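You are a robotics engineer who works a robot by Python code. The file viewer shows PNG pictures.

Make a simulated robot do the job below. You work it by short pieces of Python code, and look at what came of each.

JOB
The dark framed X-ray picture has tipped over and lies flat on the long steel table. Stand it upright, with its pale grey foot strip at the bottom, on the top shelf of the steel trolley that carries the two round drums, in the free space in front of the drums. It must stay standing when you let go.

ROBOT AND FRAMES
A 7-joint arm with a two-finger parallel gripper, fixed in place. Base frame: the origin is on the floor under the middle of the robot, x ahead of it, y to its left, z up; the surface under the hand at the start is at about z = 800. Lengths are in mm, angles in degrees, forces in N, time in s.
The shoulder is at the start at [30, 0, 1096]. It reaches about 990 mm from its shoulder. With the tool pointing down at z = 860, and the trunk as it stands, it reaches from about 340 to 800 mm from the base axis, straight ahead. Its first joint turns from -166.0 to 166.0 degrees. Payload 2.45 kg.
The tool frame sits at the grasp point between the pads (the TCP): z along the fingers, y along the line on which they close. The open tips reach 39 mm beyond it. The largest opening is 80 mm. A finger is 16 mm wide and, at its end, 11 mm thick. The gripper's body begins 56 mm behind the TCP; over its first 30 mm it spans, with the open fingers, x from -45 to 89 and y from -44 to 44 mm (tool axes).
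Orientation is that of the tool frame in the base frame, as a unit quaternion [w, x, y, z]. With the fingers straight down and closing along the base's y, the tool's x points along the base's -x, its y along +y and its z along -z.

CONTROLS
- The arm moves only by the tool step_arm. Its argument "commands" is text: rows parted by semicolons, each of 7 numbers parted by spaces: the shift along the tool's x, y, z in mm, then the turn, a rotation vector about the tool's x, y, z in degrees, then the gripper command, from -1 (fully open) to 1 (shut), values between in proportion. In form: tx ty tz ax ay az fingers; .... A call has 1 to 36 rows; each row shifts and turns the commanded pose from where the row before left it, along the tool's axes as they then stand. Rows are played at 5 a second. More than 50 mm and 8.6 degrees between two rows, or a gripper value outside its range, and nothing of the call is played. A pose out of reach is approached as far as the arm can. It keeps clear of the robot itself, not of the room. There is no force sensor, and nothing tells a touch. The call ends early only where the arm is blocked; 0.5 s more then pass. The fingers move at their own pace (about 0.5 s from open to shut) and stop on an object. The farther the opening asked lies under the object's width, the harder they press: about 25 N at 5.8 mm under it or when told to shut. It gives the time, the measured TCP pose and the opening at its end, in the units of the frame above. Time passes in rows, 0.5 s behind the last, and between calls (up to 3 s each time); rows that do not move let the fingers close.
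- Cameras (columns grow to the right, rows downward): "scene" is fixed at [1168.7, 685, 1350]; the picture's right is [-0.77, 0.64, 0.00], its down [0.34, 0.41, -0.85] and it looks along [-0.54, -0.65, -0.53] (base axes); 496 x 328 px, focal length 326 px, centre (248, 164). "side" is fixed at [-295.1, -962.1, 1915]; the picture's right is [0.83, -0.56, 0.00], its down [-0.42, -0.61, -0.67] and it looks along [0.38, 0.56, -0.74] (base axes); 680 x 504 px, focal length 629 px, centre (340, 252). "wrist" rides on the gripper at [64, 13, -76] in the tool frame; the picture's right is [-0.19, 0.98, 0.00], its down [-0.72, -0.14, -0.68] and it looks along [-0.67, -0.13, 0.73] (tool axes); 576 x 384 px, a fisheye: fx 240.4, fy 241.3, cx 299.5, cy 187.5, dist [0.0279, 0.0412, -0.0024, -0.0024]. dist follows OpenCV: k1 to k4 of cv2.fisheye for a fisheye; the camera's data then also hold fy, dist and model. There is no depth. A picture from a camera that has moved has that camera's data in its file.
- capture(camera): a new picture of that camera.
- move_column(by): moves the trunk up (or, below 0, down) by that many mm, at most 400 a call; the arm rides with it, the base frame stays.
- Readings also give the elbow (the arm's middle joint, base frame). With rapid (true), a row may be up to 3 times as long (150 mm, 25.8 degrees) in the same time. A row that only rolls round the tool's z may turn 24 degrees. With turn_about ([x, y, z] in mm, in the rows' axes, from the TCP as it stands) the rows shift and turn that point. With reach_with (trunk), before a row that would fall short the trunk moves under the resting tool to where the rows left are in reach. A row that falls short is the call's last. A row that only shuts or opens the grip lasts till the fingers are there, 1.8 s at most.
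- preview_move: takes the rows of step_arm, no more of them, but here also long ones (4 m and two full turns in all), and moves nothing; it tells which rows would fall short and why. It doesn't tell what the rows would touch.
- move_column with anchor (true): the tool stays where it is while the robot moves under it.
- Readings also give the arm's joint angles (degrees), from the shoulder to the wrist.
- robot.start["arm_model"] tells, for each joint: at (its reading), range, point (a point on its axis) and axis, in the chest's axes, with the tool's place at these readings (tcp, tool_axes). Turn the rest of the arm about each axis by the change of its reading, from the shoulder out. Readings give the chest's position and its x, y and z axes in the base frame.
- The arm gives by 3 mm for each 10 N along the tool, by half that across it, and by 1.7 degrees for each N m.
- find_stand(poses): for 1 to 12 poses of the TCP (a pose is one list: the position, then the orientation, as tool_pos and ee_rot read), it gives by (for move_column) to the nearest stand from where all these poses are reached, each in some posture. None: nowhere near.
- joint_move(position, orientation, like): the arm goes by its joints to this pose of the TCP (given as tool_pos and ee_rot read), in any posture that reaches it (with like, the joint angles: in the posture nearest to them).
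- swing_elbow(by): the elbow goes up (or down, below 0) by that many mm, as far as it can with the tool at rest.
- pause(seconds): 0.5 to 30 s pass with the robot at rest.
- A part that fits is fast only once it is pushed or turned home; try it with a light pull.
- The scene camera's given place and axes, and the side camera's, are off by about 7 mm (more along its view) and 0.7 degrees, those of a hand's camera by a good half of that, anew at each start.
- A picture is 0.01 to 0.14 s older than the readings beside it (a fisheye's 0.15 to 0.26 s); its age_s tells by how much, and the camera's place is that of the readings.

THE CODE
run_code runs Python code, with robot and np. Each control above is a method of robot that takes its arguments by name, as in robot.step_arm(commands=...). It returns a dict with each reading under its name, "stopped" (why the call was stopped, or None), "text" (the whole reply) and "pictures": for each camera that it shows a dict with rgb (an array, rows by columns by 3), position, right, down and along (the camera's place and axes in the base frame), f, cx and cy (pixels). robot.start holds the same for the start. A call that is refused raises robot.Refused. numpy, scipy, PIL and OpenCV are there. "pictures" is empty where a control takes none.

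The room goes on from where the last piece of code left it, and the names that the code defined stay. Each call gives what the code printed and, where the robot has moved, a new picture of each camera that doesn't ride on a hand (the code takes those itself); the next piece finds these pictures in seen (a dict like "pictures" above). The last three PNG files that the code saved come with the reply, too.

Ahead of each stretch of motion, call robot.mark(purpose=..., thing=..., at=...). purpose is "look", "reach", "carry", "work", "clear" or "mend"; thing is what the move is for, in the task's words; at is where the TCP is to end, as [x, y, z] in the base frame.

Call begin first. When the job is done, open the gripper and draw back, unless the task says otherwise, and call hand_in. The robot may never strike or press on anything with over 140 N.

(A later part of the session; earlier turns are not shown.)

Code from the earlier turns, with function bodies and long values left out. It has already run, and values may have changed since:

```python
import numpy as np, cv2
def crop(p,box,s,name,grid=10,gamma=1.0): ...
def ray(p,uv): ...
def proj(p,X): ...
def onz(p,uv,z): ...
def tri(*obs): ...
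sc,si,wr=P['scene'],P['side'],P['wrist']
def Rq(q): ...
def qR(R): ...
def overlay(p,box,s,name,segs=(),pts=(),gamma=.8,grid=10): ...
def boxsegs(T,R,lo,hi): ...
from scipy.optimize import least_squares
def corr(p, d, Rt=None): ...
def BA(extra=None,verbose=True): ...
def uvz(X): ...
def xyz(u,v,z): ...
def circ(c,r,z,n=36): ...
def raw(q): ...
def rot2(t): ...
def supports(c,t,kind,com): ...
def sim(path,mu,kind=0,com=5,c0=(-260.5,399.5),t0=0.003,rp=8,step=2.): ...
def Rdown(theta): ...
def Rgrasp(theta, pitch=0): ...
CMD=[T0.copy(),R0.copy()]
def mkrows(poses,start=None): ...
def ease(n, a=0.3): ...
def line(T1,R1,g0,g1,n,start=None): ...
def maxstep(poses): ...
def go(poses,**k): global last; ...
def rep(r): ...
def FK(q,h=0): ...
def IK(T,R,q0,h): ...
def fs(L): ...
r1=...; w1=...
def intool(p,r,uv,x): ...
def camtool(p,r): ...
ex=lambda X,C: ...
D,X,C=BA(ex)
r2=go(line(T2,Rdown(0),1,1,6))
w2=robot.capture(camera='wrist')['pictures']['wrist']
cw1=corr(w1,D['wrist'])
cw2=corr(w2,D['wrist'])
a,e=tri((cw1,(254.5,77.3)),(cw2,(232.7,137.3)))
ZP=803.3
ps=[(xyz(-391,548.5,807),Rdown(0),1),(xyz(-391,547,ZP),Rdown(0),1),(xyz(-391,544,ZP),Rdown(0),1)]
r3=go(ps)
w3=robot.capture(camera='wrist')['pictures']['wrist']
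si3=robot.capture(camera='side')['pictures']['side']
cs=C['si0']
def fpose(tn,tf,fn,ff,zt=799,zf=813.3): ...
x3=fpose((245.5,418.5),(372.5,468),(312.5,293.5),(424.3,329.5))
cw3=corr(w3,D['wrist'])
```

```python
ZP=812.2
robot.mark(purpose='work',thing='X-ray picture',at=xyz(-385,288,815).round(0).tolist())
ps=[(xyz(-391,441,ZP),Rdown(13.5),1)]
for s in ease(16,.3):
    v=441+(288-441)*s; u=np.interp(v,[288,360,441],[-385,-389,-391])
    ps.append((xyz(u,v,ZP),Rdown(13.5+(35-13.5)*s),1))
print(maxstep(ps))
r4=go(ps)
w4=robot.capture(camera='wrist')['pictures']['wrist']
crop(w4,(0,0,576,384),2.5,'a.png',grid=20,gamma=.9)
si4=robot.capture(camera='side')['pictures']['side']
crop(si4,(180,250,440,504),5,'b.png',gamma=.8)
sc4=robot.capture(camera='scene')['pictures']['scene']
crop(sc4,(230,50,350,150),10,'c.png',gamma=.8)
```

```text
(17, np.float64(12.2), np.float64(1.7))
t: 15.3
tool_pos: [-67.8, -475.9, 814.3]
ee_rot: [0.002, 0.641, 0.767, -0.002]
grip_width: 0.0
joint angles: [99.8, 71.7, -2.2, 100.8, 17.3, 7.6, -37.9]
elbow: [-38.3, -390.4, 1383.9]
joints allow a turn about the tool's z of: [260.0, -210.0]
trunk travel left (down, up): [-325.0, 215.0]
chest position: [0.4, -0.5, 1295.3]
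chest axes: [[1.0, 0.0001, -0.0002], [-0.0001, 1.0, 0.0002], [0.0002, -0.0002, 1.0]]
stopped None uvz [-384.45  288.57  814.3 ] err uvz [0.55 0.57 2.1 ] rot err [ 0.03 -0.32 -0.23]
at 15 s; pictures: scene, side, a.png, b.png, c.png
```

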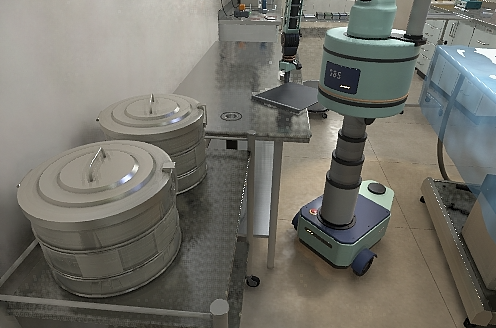

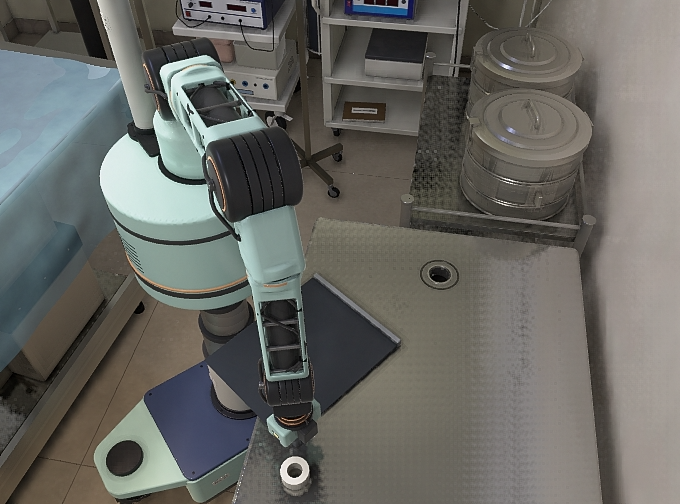

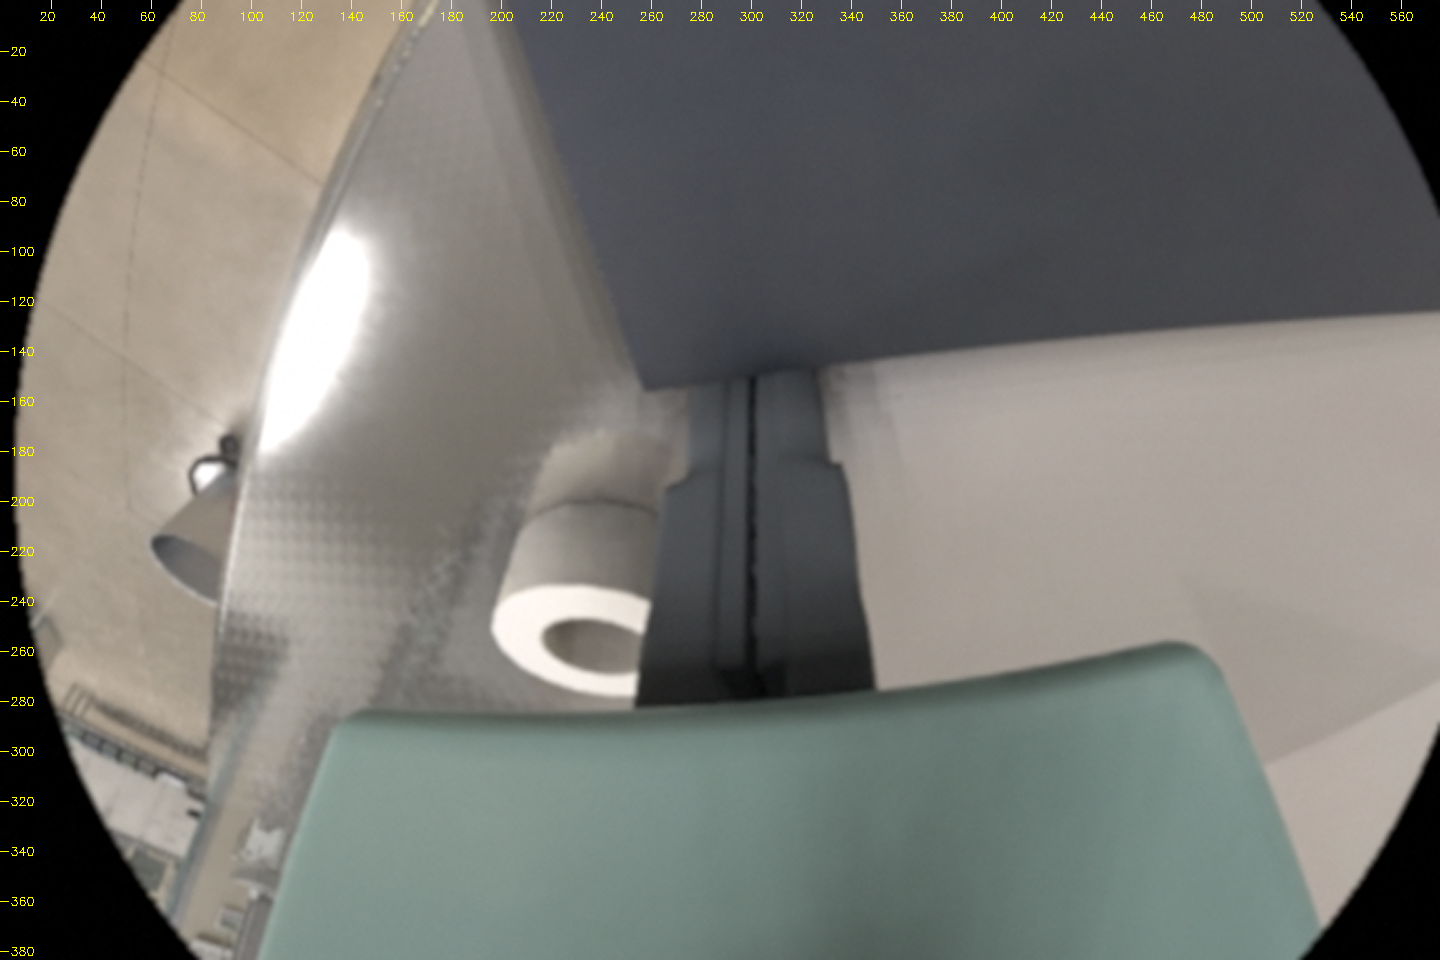

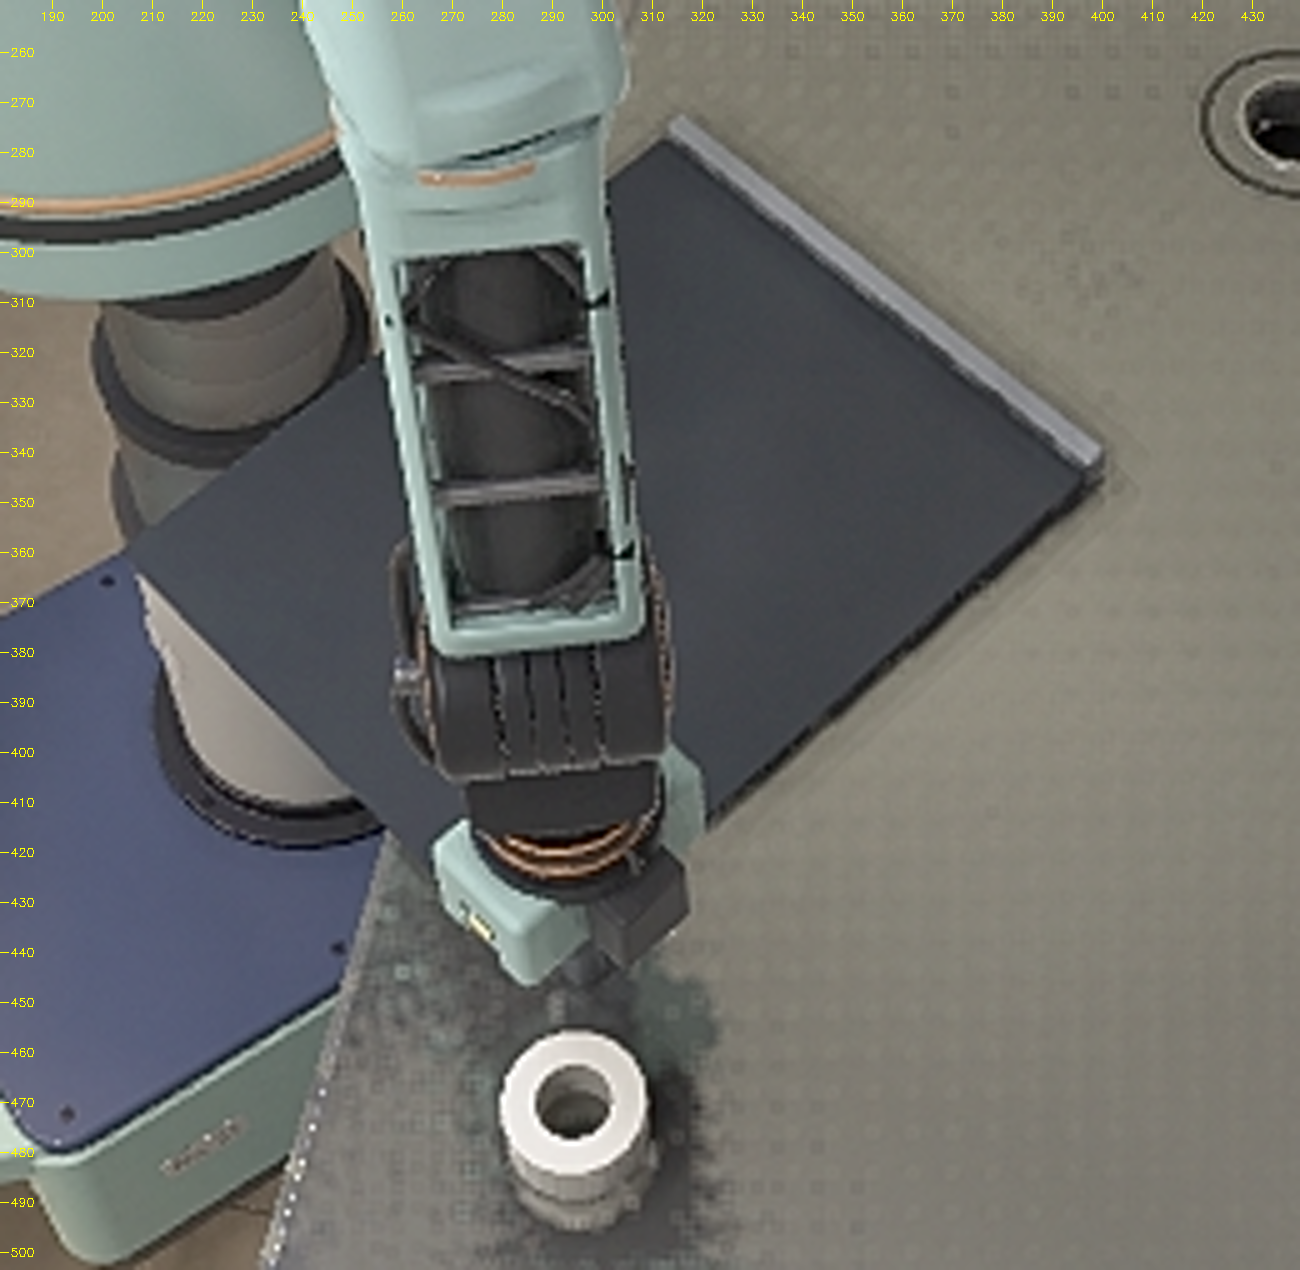

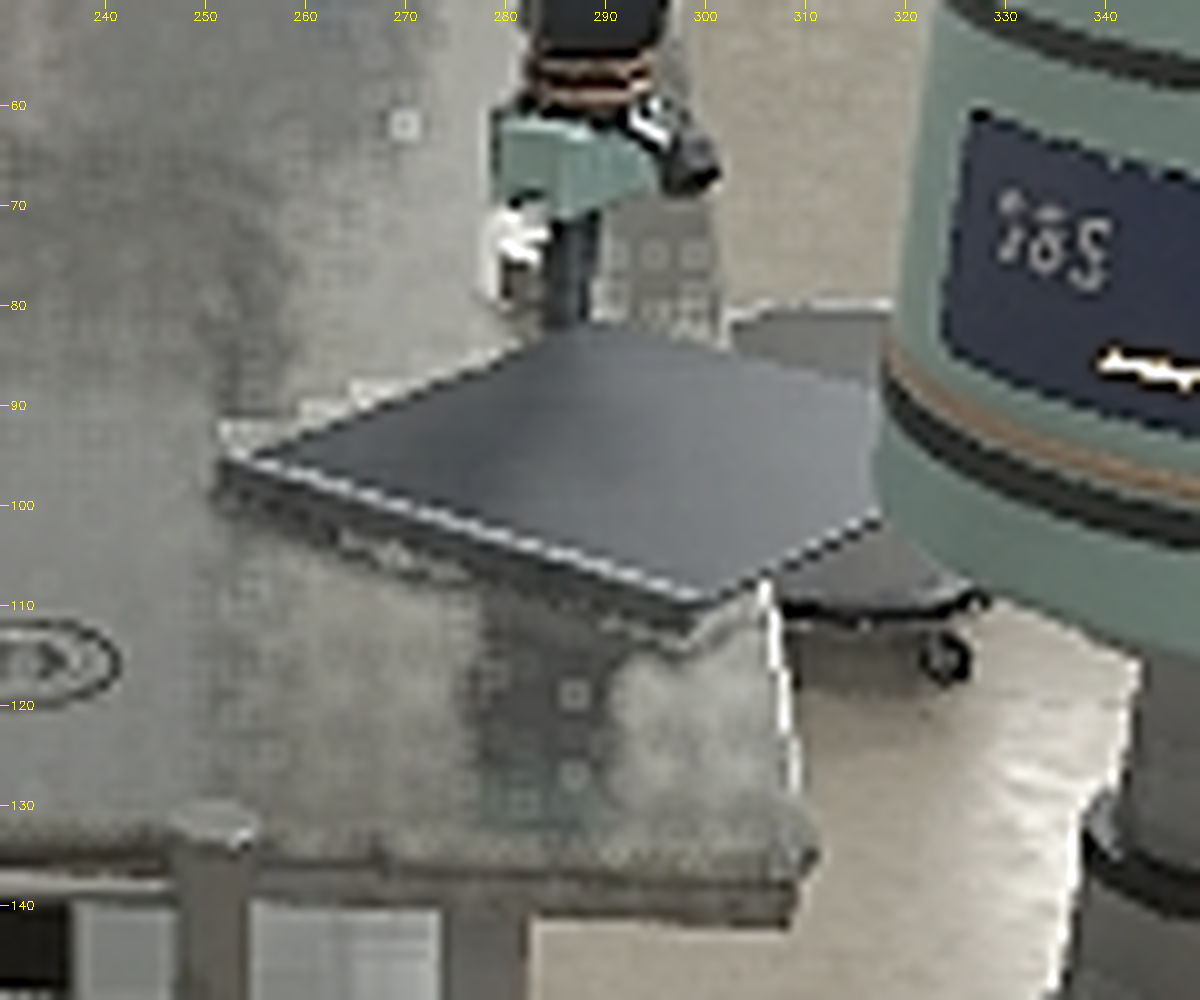

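```python
x4=fpose((205.7,361),None,(315.3,272.3),(400.5,339.7))
cw4=corr(w4,D['wrist'])
tf4=uvz(onz(cw4,(256.3,156.3),801)); print(tf4, 'pred',x4[:2]+rot2(x4[2])@[-161,130.5])
print('table edge',[uvz(onz(cw4,uv,797)) for uv in [(163,10),(128,78),(100,170),(88,240)]])
print('far edge',[uvz(onz(cw4,uv,z)) for uv,z in [((400,138),802),((560,124),805)]],'top edge',uvz(onz(cw4,(205,10),801)))
th=np.degrees(x4[2]); Rg=Rgrasp(th)
Etop=np.r_[x4[:2]+rot2(x4[2])@[-161,-6],799.]; E=xyz(*Etop); print('edge',Etop)
for d in (0,45,55,65): print(d,uvz(E+Rg@[-8,0,d]))
```

```text
{'tn': array([-250.46,   62.  ]), 'fn': array([ 12.59, 239.61]), 'ff': array([-137.49,  453.64])} 
centre [-194.    257.02] theta 34.655268703501136 res [-1.77 -3.88  0.05  1.61  1.71  2.27]
[-398.08  270.19  801.  ] pred [-400.65  272.81]
table edge [array([-371.85,  202.71,  797.  ]), array([-406.22,  201.77,  797.  ]), array([-476.09,  202.65,  797.  ]), array([-591.94,  203.69,  797.  ])]
far edge [array([-344.84,  308.39,  802.  ]), array([-265.19,  362.63,  805.  ])] top edge [-361.27  217.45  801.  ]
edge [-323.03  160.53  799.  ]
0 [-327.58  167.11  799.  ]
45 [-290.56  192.7   799.  ]
55 [-282.33  198.39  799.  ]
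65 [-274.11  204.07  799.  ]
at 15 s; pictures: none, as the robot has not moved
```

```python
def bez(Pts,s):
    Q=[np.array(p,float) for p in Pts]
    while len(Q)>1: Q=[a+(b-a)*s for a,b in zip(Q[:-1],Q[1:])]
    return Q[0]
def smooth(s): s=np.clip(s,0,1); return s*s*(3-2*s)
psA=[(xyz(-384.2,285,ZP),Rdown(35.3),1),(xyz(-382.5,279,ZP),Rdown(36),1),(xyz(-381.3,275,ZP),Rdown(36.5),1)]
robot.mark(purpose='work',thing='X-ray picture',at=xyz(-381,275,815).round(0).tolist())
rA=go(psA)
th=36.5
PRE=xyz(-324+3,156-4,800)-Rgrasp(th)[:,2]*62
ps=[(xyz(-383,277,819),Rdown(th),1)]
for s in ease(21,.25):
    p=bez([(-383,277,819),(-388,282,900),(-395,140,900),uvz(PRE)+[-10,-4,25],uvz(PRE)],s)
    k=np.clip((s-.03)/.92,0,1); k=.5*k+.5*smooth(k)
    ps.append((xyz(*p),Rgrasp(th,90*(1-k)),1-.75*smooth((s-.25)/.5)))
print(maxstep(ps))
for T,R,g in ps[::2]: print(uvz(T).round(0),round(np.degrees(np.arcsin(-R[2,2]))),round(g,2))
pv=robot.preview_move(commands=mkrows(ps))['text']; print(pv)
if 'every row' in pv:
    robot.mark(purpose='reach',thing='X-ray picture',at=PRE.round(0).tolist())
    r5=go(ps)
    w5=robot.capture(camera='wrist')['pictures']['wrist']
    crop(w5,(0,0,576,384),2.5,'a.png',grid=20,gamma=.9)
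    si5=robot.capture(camera='side')['pictures']['side']
    crop(si5,(150,250,440,504),4.5,'b.png',gamma=.8)
```

```text
t: 16.2
tool_pos: [-75.2, -465.0, 814.0]
ee_rot: [0.002, 0.652, 0.758, -0.002]
grip_width: 0.0
joint angles: [101.3, 71.4, -1.8, 102.6, 17.5, 6.0, -37.8]
elbow: [-48.0, -390.6, 1386.3]
joints allow a turn about the tool's z of: [260.0, -220.0]
trunk travel left (down, up): [-325.0, 215.0]
chest position: [0.3, -0.5, 1295.3]
chest axes: [[1.0, 0.0001, -0.0001], [-0.0001, 1.0, 0.0001], [0.0001, -0.0001, 1.0]]
stopped None uvz [-381.98  275.63  814.  ] err uvz [-0.68  0.63  1.8 ] rot err [ 0.02 -0.32 -0.1 ]
(22, np.float64(15.9), np.float64(7.1))
[-383.  277.  819.] 90 1
[-384.  277.  829.] 90 1.0
[-385.  268.  852.] 84 1.0
[-387.  245.  869.] 74 1.0
[-388.  214.  876.] 61 0.92
[-388.  183.  872.] 47 0.69
[-386.  155.  861.] 33 0.44
[-383.  133.  844.] 20 0.27
[-378.  120.  825.] 9 0.25
[-374.  115.  809.] 1 0.25
[-371.  115.  801.] 0 0.25
every row is in reach
t: 21.0
tool_pos: [-180.0, -344.0, 800.1]
ee_rot: [0.462, 0.462, 0.537, 0.534]
grip_width: 30.4
joint angles: [147.3, 109.7, 18.1, 48.6, 17.8, 104.5, -67.7]
elbow: [-273.3, -209.4, 1119.4]
joints allow a turn about the tool's z of: [250.0, -110.0]
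trunk travel left (down, up): [-325.0, 215.0]
chest position: [-0.8, -0.1, 1294.7]
chest axes: [[1.0, 0.0001, -0.0001], [-0.0001, 1.0, 0.0001], [0.0001, -0.0001, 1.0]]
stopped None uvz [-370.52  115.97  800.1 ] err uvz [0.32 0.84 0.1 ] rot err [ 0.18 -0.07 -0.16]
at 21 s; pictures: scene, side, a.png, b.png
```

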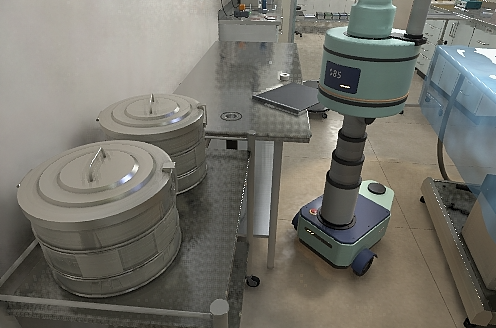

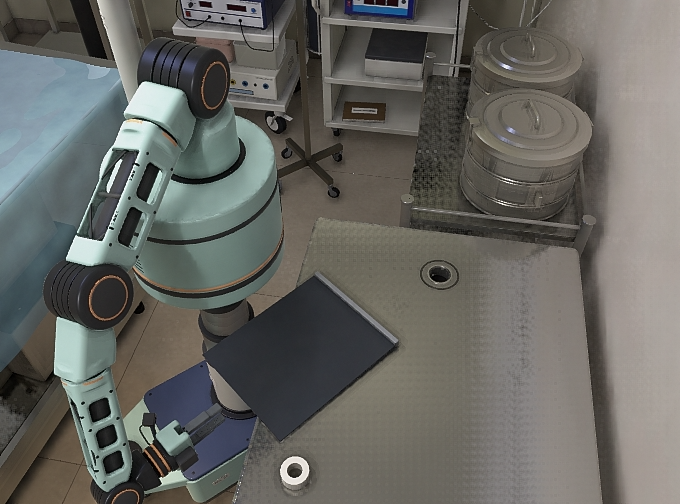

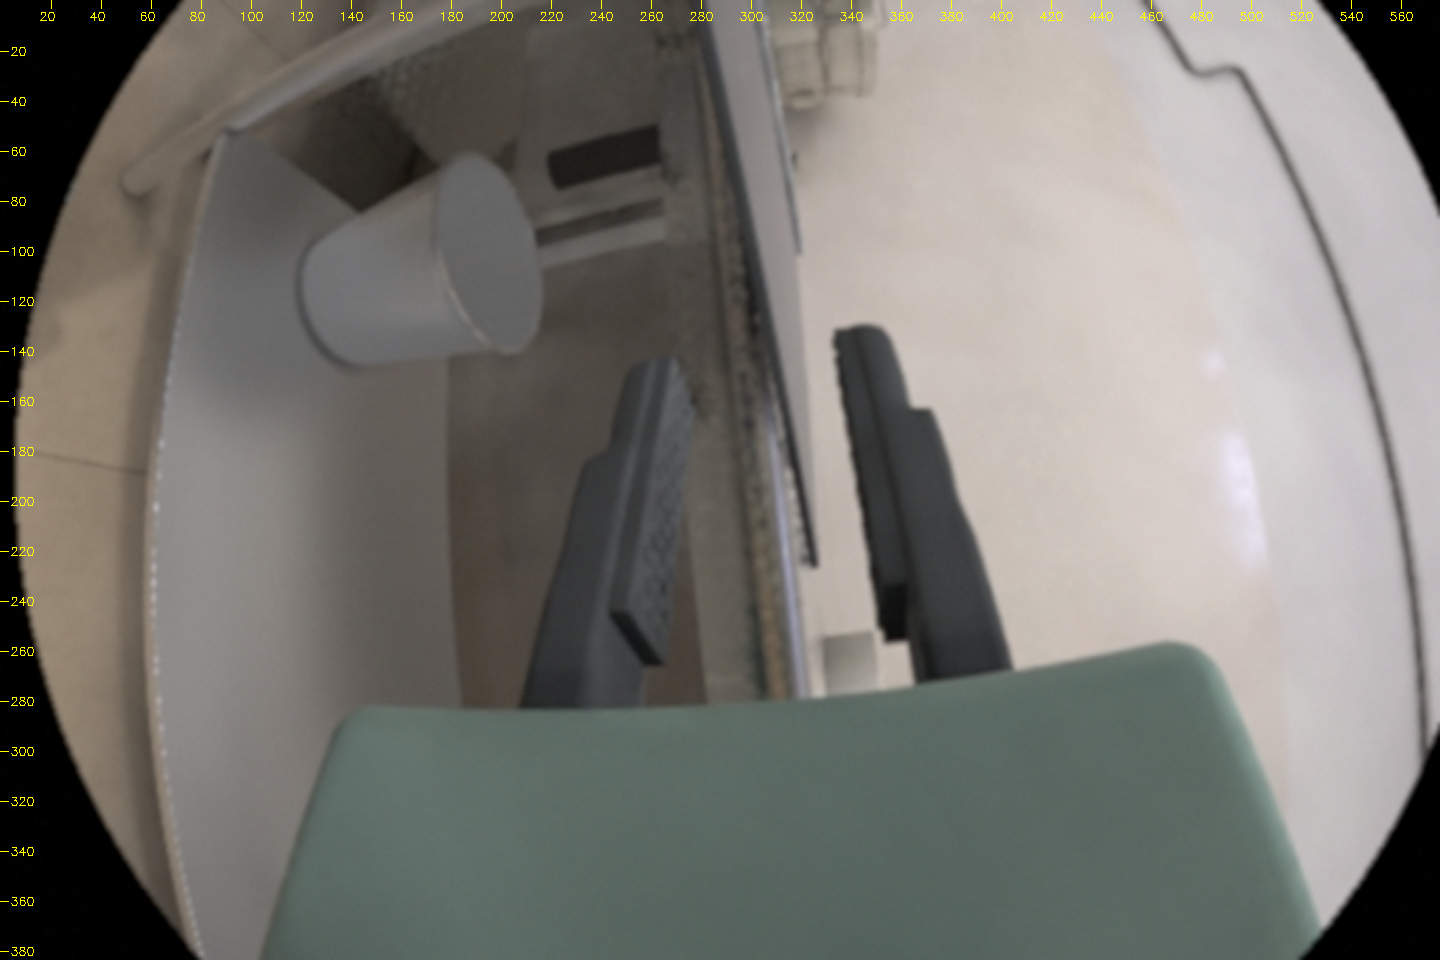

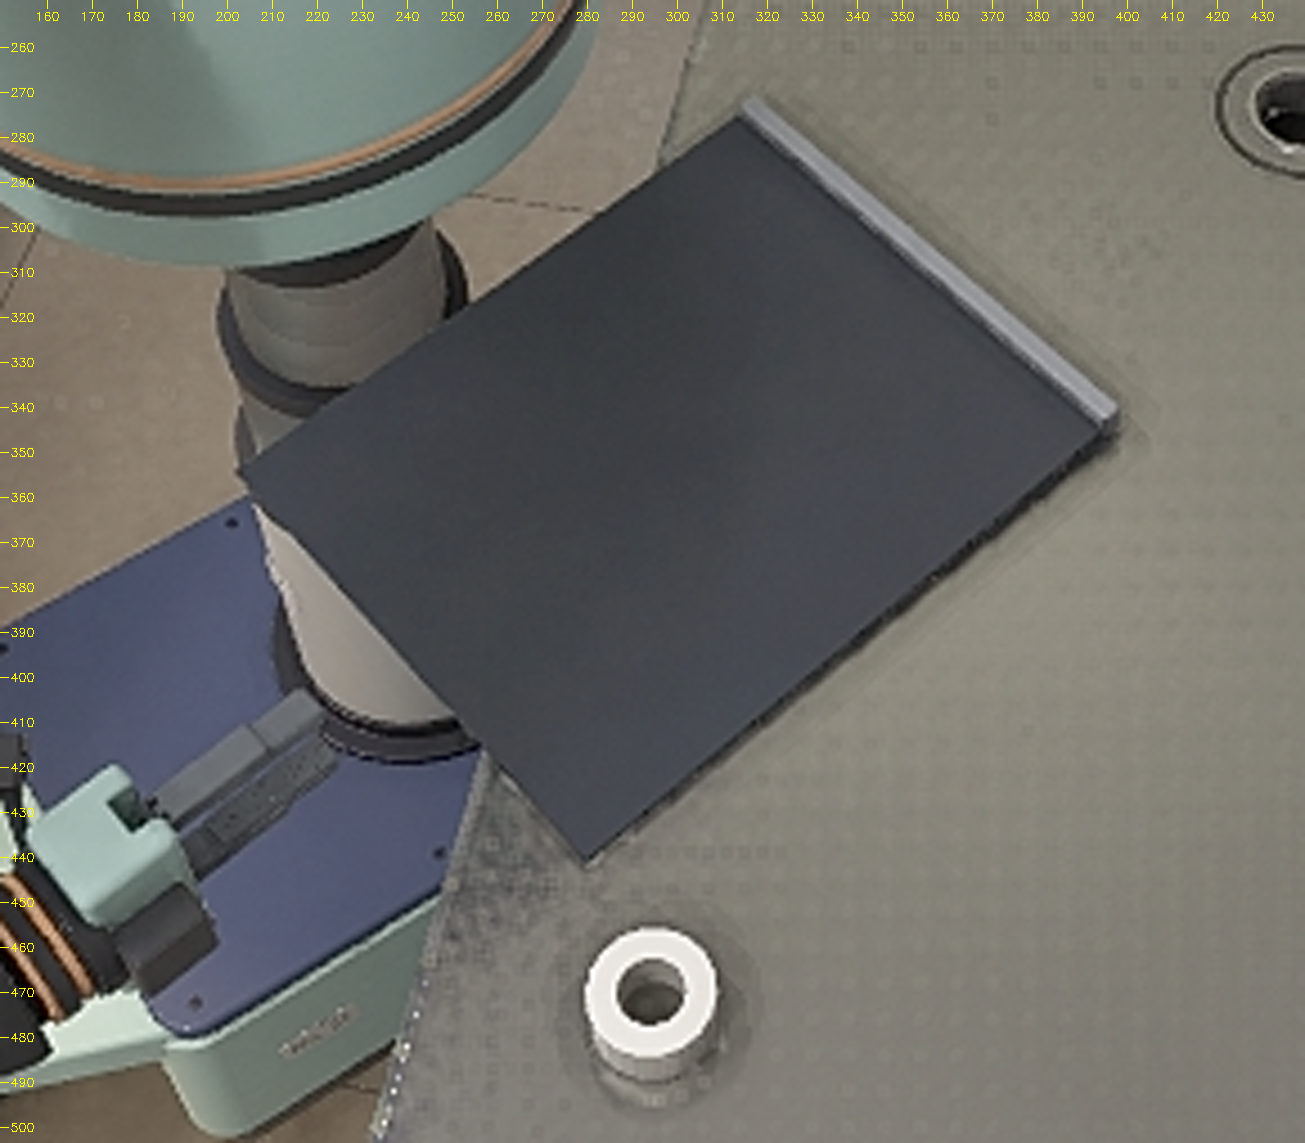

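```python
x5=fpose((202,354.3),(279.7,441),(316.8,270.4),(398.5,340.2),zt=800,zf=815)
cw5=corr(w5,D['wrist']); print(camtool(w5,r5)[0])
T5=np.array(r5['tool_pos']);R5=Rq(r5['ee_rot'])
print('tips',intool(cw5,r5,(269,142),7.5),intool(cw5,r5,(333.5,132),7.5),'pad base',intool(cw5,r5,(251,245),7.5),intool(cw5,r5,(355,233),7.5))
a,e=tri((cw5,(327,226)),(cs,(279.7,441)));print('tf',uvz(a),e,R5.T@(a-T5))
a,e=tri((cw5,(320.3,101)),(cs,(396.2,343.3)));print('ffi',uvz(a),e,R5.T@(a-T5))
crop(w5,(240,0,380,280),5,'a.png',gamma=.7)
g=w5['rgb'].astype(float).mean(2)
for row in (10,40,70,100,130,160,190,215): print(row,g[row,275+row//7-2:275+row//7+26].round(0).astype(int).tolist(),275+row//7-2)
```

```text
{'tn': array([-236.77,   49.5 ]), 'tf': array([-394.74,  256.21]), 'fn': array([ 17.38, 242.19]), 'ff': array([-140.62,  449.7 ])} 
centre [-188.69  249.4 ] theta 37.2713144022025 res [-1.01 -1.45 -1.09 -0.46  1.08  0.86  1.02  1.05]
[ 64.28  15.53 -77.36]
tips [  7.5  -12.33  21.36] [ 7.5  18.87 20.8 ] pad base [  7.5  -12.33 -36.51] [  7.5   19.44 -36.25]
tf [-392.66  256.61  803.2 ] [3.2, 3.2] [-126.15    2.96   66.01]
ffi [-146.09  444.77  814.6 ] [2.5, 2.5] [-130.38   15.35  376.11]
10 [55, 53, 51, 49, 45, 48, 51, 52, 56, 66, 84, 101, 112, 115, 117, 117, 118, 117, 118, 120, 120, 121, 123, 122, 123, 124, 120, 110] 274
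40 [52, 49, 53, 61, 70, 70, 61, 51, 47, 50, 51, 59, 73, 95, 111, 115, 118, 118, 118, 120, 122, 122, 123, 124, 125, 125, 126, 129] 278
70 [54, 60, 68, 71, 70, 65, 59, 52, 49, 44, 47, 49, 54, 68, 89, 109, 120, 125, 126, 125, 128, 130, 129, 130, 132, 132, 133, 135] 283
100 [57, 66, 69, 67, 63, 63, 64, 66, 63, 54, 42, 39, 43, 48, 51, 62, 87, 114, 126, 130, 132, 131, 134, 135, 135, 138, 139, 140] 287
130 [60, 68, 71, 72, 70, 63, 54, 46, 38, 31, 29, 32, 38, 44, 44, 47, 50, 64, 90, 118, 131, 135, 137, 137, 139, 140, 142, 142] 291
160 [65, 61, 55, 50, 50, 55, 61, 68, 72, 71, 70, 68, 70, 76, 86, 87, 74, 56, 52, 67, 93, 121, 133, 137, 138, 139, 141, 147] 295
190 [70, 72, 74, 77, 88, 99, 103, 106, 108, 123, 137, 137, 130, 132, 141, 144, 126, 87, 49, 45, 74, 106, 129, 137, 145, 156, 168, 172] 300
215 [86, 87, 87, 85, 83, 84, 87, 94, 110, 133, 151, 150, 137, 133, 139, 141, 136, 126, 105, 71, 45, 56, 90, 126, 150, 164, 169, 171] 303
at 21 s; pictures: a.png
```

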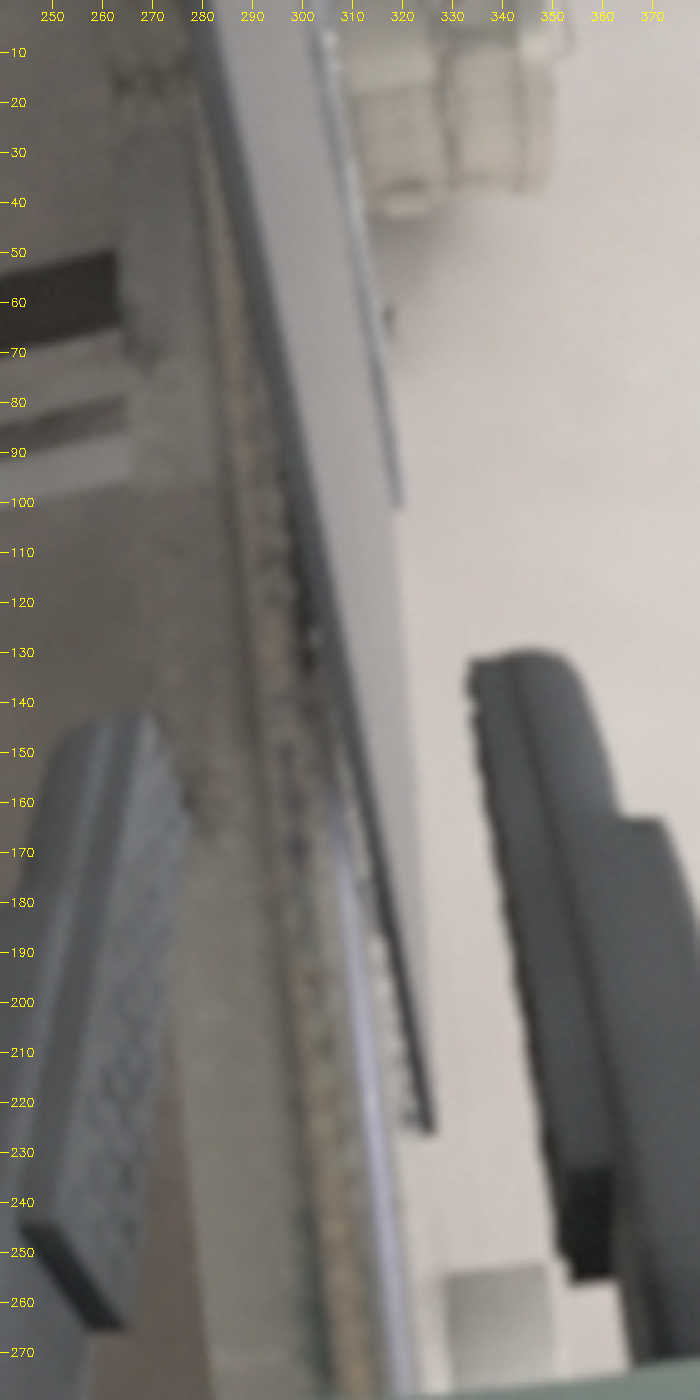

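```python
def toolcam(p,r):
    T=np.array(r['tool_pos']);R=Rq(r['ee_rot']);q=dict(p)
    q['position']=R.T@(p['position']-T)
    for k in('right','down','along'): q[k]=R.T@p[k]
    return q
TCs=[toolcam(corr(p,D['wrist']),r) for p,r in [(wr,robot.start),(w1,r1),(w2,r2),(w3,r3),(w4,r4),(w5,r5)]]
TC=dict(TCs[0])
for k in('position','right','down','along'): TC[k]=np.mean([t[k] for t in TCs],0)
print(TC['position'],[t['position'] for t in TCs])
def tp(uv,ax,val):
    o,d=ray(TC,uv);return o+d*(val-o[ax])/d[ax]
print('fingers',tp((269,142),0,7.5),tp((333.5,132),0,7.5),tp((251,245),0,7.5),tp((355,233),0,7.5),tp((300.5,146.5),0,7.5),tp((230.5,135),0,7.5),tp((375,111),0,7.5))
print('top edge upper face',[tp(uv,2,65) for uv in [(284,10),(290.3,40),(296.7,70),(303,100),(308.8,130),(314.7,160),(320.3,190),(325,215),(327,226)]])
print('foot top',[tp(uv,2,375) for uv in [(320.3,101),(316.3,70),(311.5,40),(306,10)]],'foot root',[tp(uv,2,375) for uv in [(317.5,101),(313,70),(308,40),(302.7,10)]])
print('table edge',[tp(uv,2,z) for uv,z in [((321.5,275),-8),((315,215),50)]])
Ec=xyz(*(x5[:2]+rot2(x5[2])@[-161,0]),800); print(R5.T@(Ec-T5))
```

```text
[ 65.87  11.77 -76.62] [array([ 66.68,  12.23, -77.34]), array([ 64.96,   9.8 , -78.12]), array([ 64.97,  10.78, -75.62]), array([ 66.64,  12.58, -75.91]), array([ 66.17,  10.6 , -75.82]), array([ 65.79,  14.62, -76.9 ])]
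fingers [  7.5  -15.38  22.11] [ 7.5  15.95 21.57] [  7.5  -15.28 -36.06] [  7.5   16.56 -35.78] [ 7.5   0.21 13.5 ] [  7.5  -39.83  37.72] [ 7.5  39.9  37.23]
top edge upper face [array([62.76,  1.97, 65.  ]), array([45.85,  1.81, 65.  ]), array([27.8 ,  1.77, 65.  ]), array([ 8.13,  1.79, 65.  ]), array([-13.86,   1.6 ,  65.  ]), array([-39.37,   1.59,  65.  ]), array([-70.21,   1.49,  65.  ]), array([-102.22,    1.56,   65.  ]), array([-118.88,    1.57,   65.  ])]
foot top [array([-126.54,   13.38,  375.  ]), array([-62.21,  15.73, 375.  ]), array([ -5.06,  16.65, 375.  ]), array([ 48.58,  16.79, 375.  ])] foot root [array([-125.58,    7.88,  375.  ]), array([-61.14,   9.68, 375.  ]), array([ -3.97,  10.59, 375.  ]), array([ 49.61,  11.34, 375.  ])]
table edge [array([-74.  ,  -1.94,  -8.  ]), array([-82.82,  -5.37,  50.  ])]
[ 3.15  0.12 64.55]
at 21 s; pictures: none, as the robot has not moved
```

```python
th=37.3
RG=Rgrasp(th,-1.5)
TG=CMD[0]+CMD[1]@[6,1.2,100]
print(uvz(TG),'tip corner',uvz(TG+RG@[-8,-15,23]))
robot.mark(purpose='reach',thing='X-ray picture',at=TG.round(0).tolist())
ps=line(TG,RG,.25,.25,8)
ps=[(T,R,g if i<6 else .5) for i,(T,R,g) in enumerate(ps)]
ps+=[(TG,RG,1),(TG,RG,1)]
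print(maxstep(ps))
r6=go(ps)
w6=robot.capture(camera='wrist')['pictures']['wrist']
crop(w6,(0,0,576,384),2.5,'a.png',grid=20,gamma=.9)
si6=robot.capture(camera='side')['pictures']['side']
crop(si6,(150,250,440,504),4.5,'b.png',gamma=.8)
```

```text
[-286.88  169.78  801.2 ] tip corner [-273.13  190.31  786.81]
(10, np.float64(15.9), np.float64(0.3))
t: 23.9
tool_pos: [-83.2, -323.4, 803.9]
ee_rot: [0.471, 0.459, 0.526, 0.539]
grip_width: 4.2
joint angles: [145.7, 105.6, 17.4, 69.3, 21.1, 89.3, -72.8]
elbow: [-273.9, -227.3, 1152.7]
joints allow a turn about the tool's z of: [270.0, -120.0]
trunk travel left (down, up): [-325.0, 215.0]
chest position: [0.0, -0.2, 1298.2]
chest axes: [[1.0, 0.0001, -0.0001], [-0.0001, 1.0, 0.0001], [0.0001, -0.0001, 1.0]]
stopped None uvz [-287.51  169.85  803.9 ] err uvz [-0.63  0.07  2.7 ] rot err [ 0.07  0.04 -0.04]
at 24 s; pictures: scene, side, a.png, b.png
```

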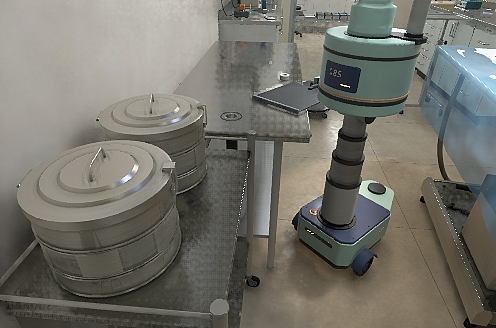

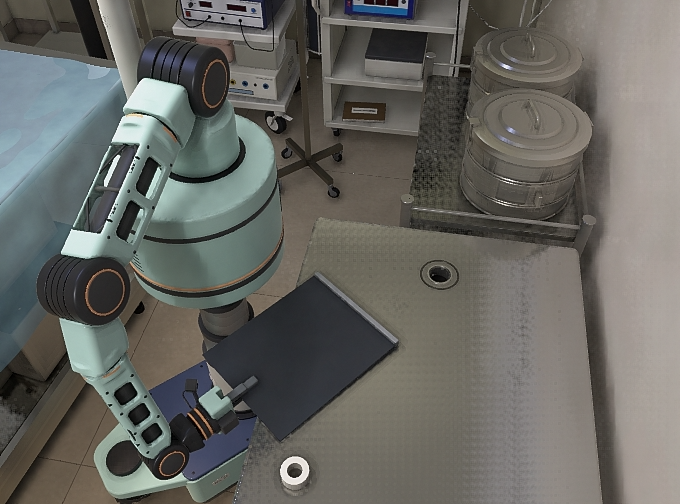

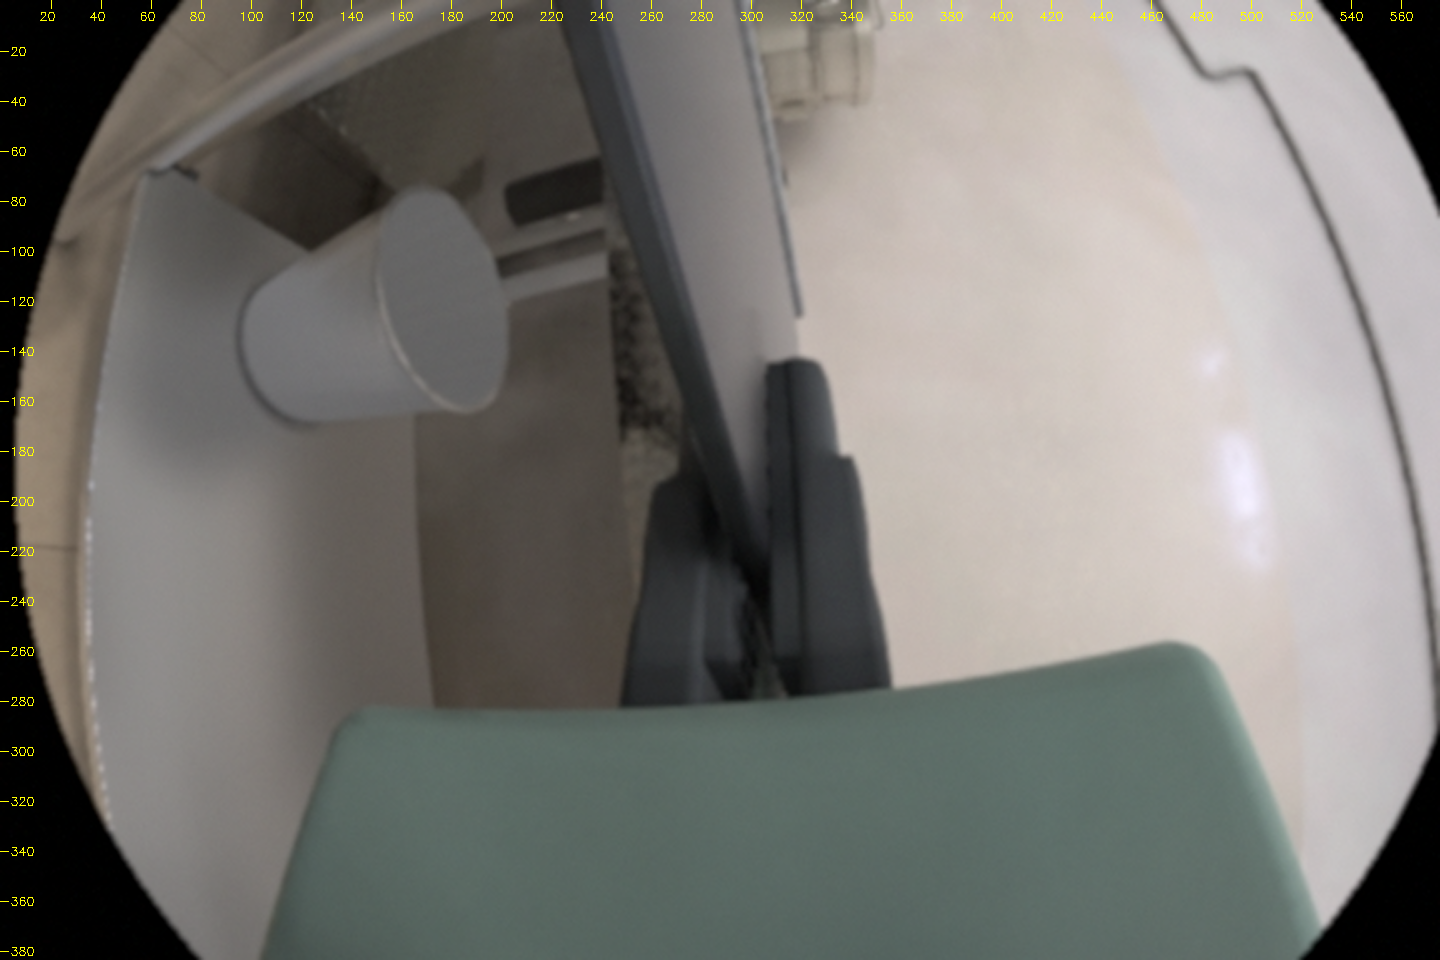

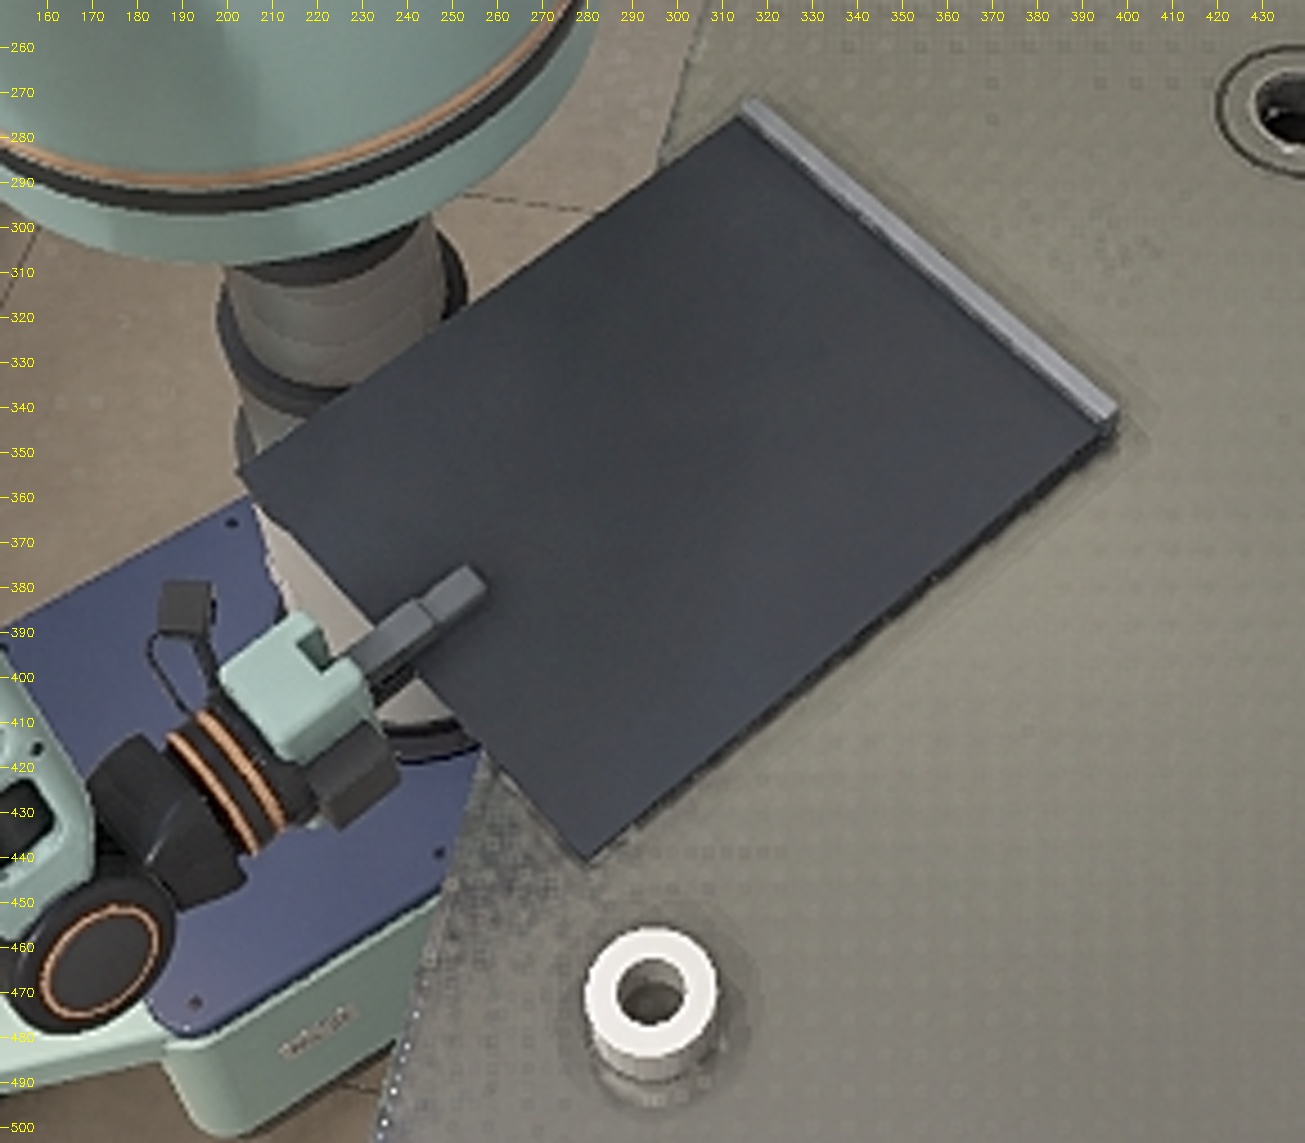

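```python
crop(sc,(0,85,260,328),5.5,'a.png',gamma=.75)
cc=C['sc0']
print('latch1',*[uvz(x) if i==0 else x for i,x in enumerate(tri((cc,(201,105.5)),(cs,(473.5,120))))])
print('latch2',*[uvz(x) if i==0 else x for i,x in enumerate(tri((cc,(168.5,165)),(cs,(477.5,49))))])
print('handle1',*[uvz(x) if i==0 else x for i,x in enumerate(tri((cc,(151,112)),(cs,(526,106))))])
print('handle2',*[uvz(x) if i==0 else x for i,x in enumerate(tri((cc,(91,180)),(cs,(526.5,39))))])
# drum bottom rims
r1s=[(176.5,194),(190,188.5),(200,182),(206,172.5)]; r1d=[(459.7,182),(463,194),(475,206.5),(487,212.7),(545,217.5),(558,210),(567,199)]
def fitc(obs,x0):
    f=lambda x:[np.linalg.norm(uvz(onz(c,uv,x[3]))[:2]-x[:2])-x[2] for c,uv in obs]
    s=least_squares(f,x0);return s.x,s.fun
print(fitc([(cc,u) for u in r1s]+[(cs,u) for u in r1d],[450,680,150,760]))
r2s=[(130,292),(150,283),(167,270.5),(178,254),(181.5,237),(100,297),(75,293),(58,283)]
for z in (750,760,770):
    s=least_squares(lambda x:[np.linalg.norm(uvz(onz(cc,uv,z))[:2]-x[:2])-x[2] for uv in r2s],[800,680,150]);print(z,s.x,s.fun)
```

```text
latch1 [421.44 557.77 981.6 ] [0.2, 0.2]
latch2 [753.92 555.5  983.4 ] [0.1, 0.1]
handle1 [494.34 683.7  986.7 ] [0.7, 0.7]
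handle2 [824.49 689.   986.1 ] [1.8, 1.8]
(array([454.46, 694.12, 145.3 , 766.23]), array([-0.43, -0.28,  1.44, -0.82, -1.65,  1.64,  1.52, -1.44, -0.07,
       -1.05,  1.16]))
750 [768.36 700.06 148.22] [-0.32  0.81  2.41 -0.09 -1.45 -1.92 -1.67  2.23]
760 [777.44 694.07 145.75] [-0.31  0.79  2.37 -0.09 -1.43 -1.88 -1.64  2.2 ]
770 [786.53 688.08 143.28] [-0.31  0.78  2.33 -0.09 -1.41 -1.85 -1.61  2.16]
at 24 s; pictures: a.png
```

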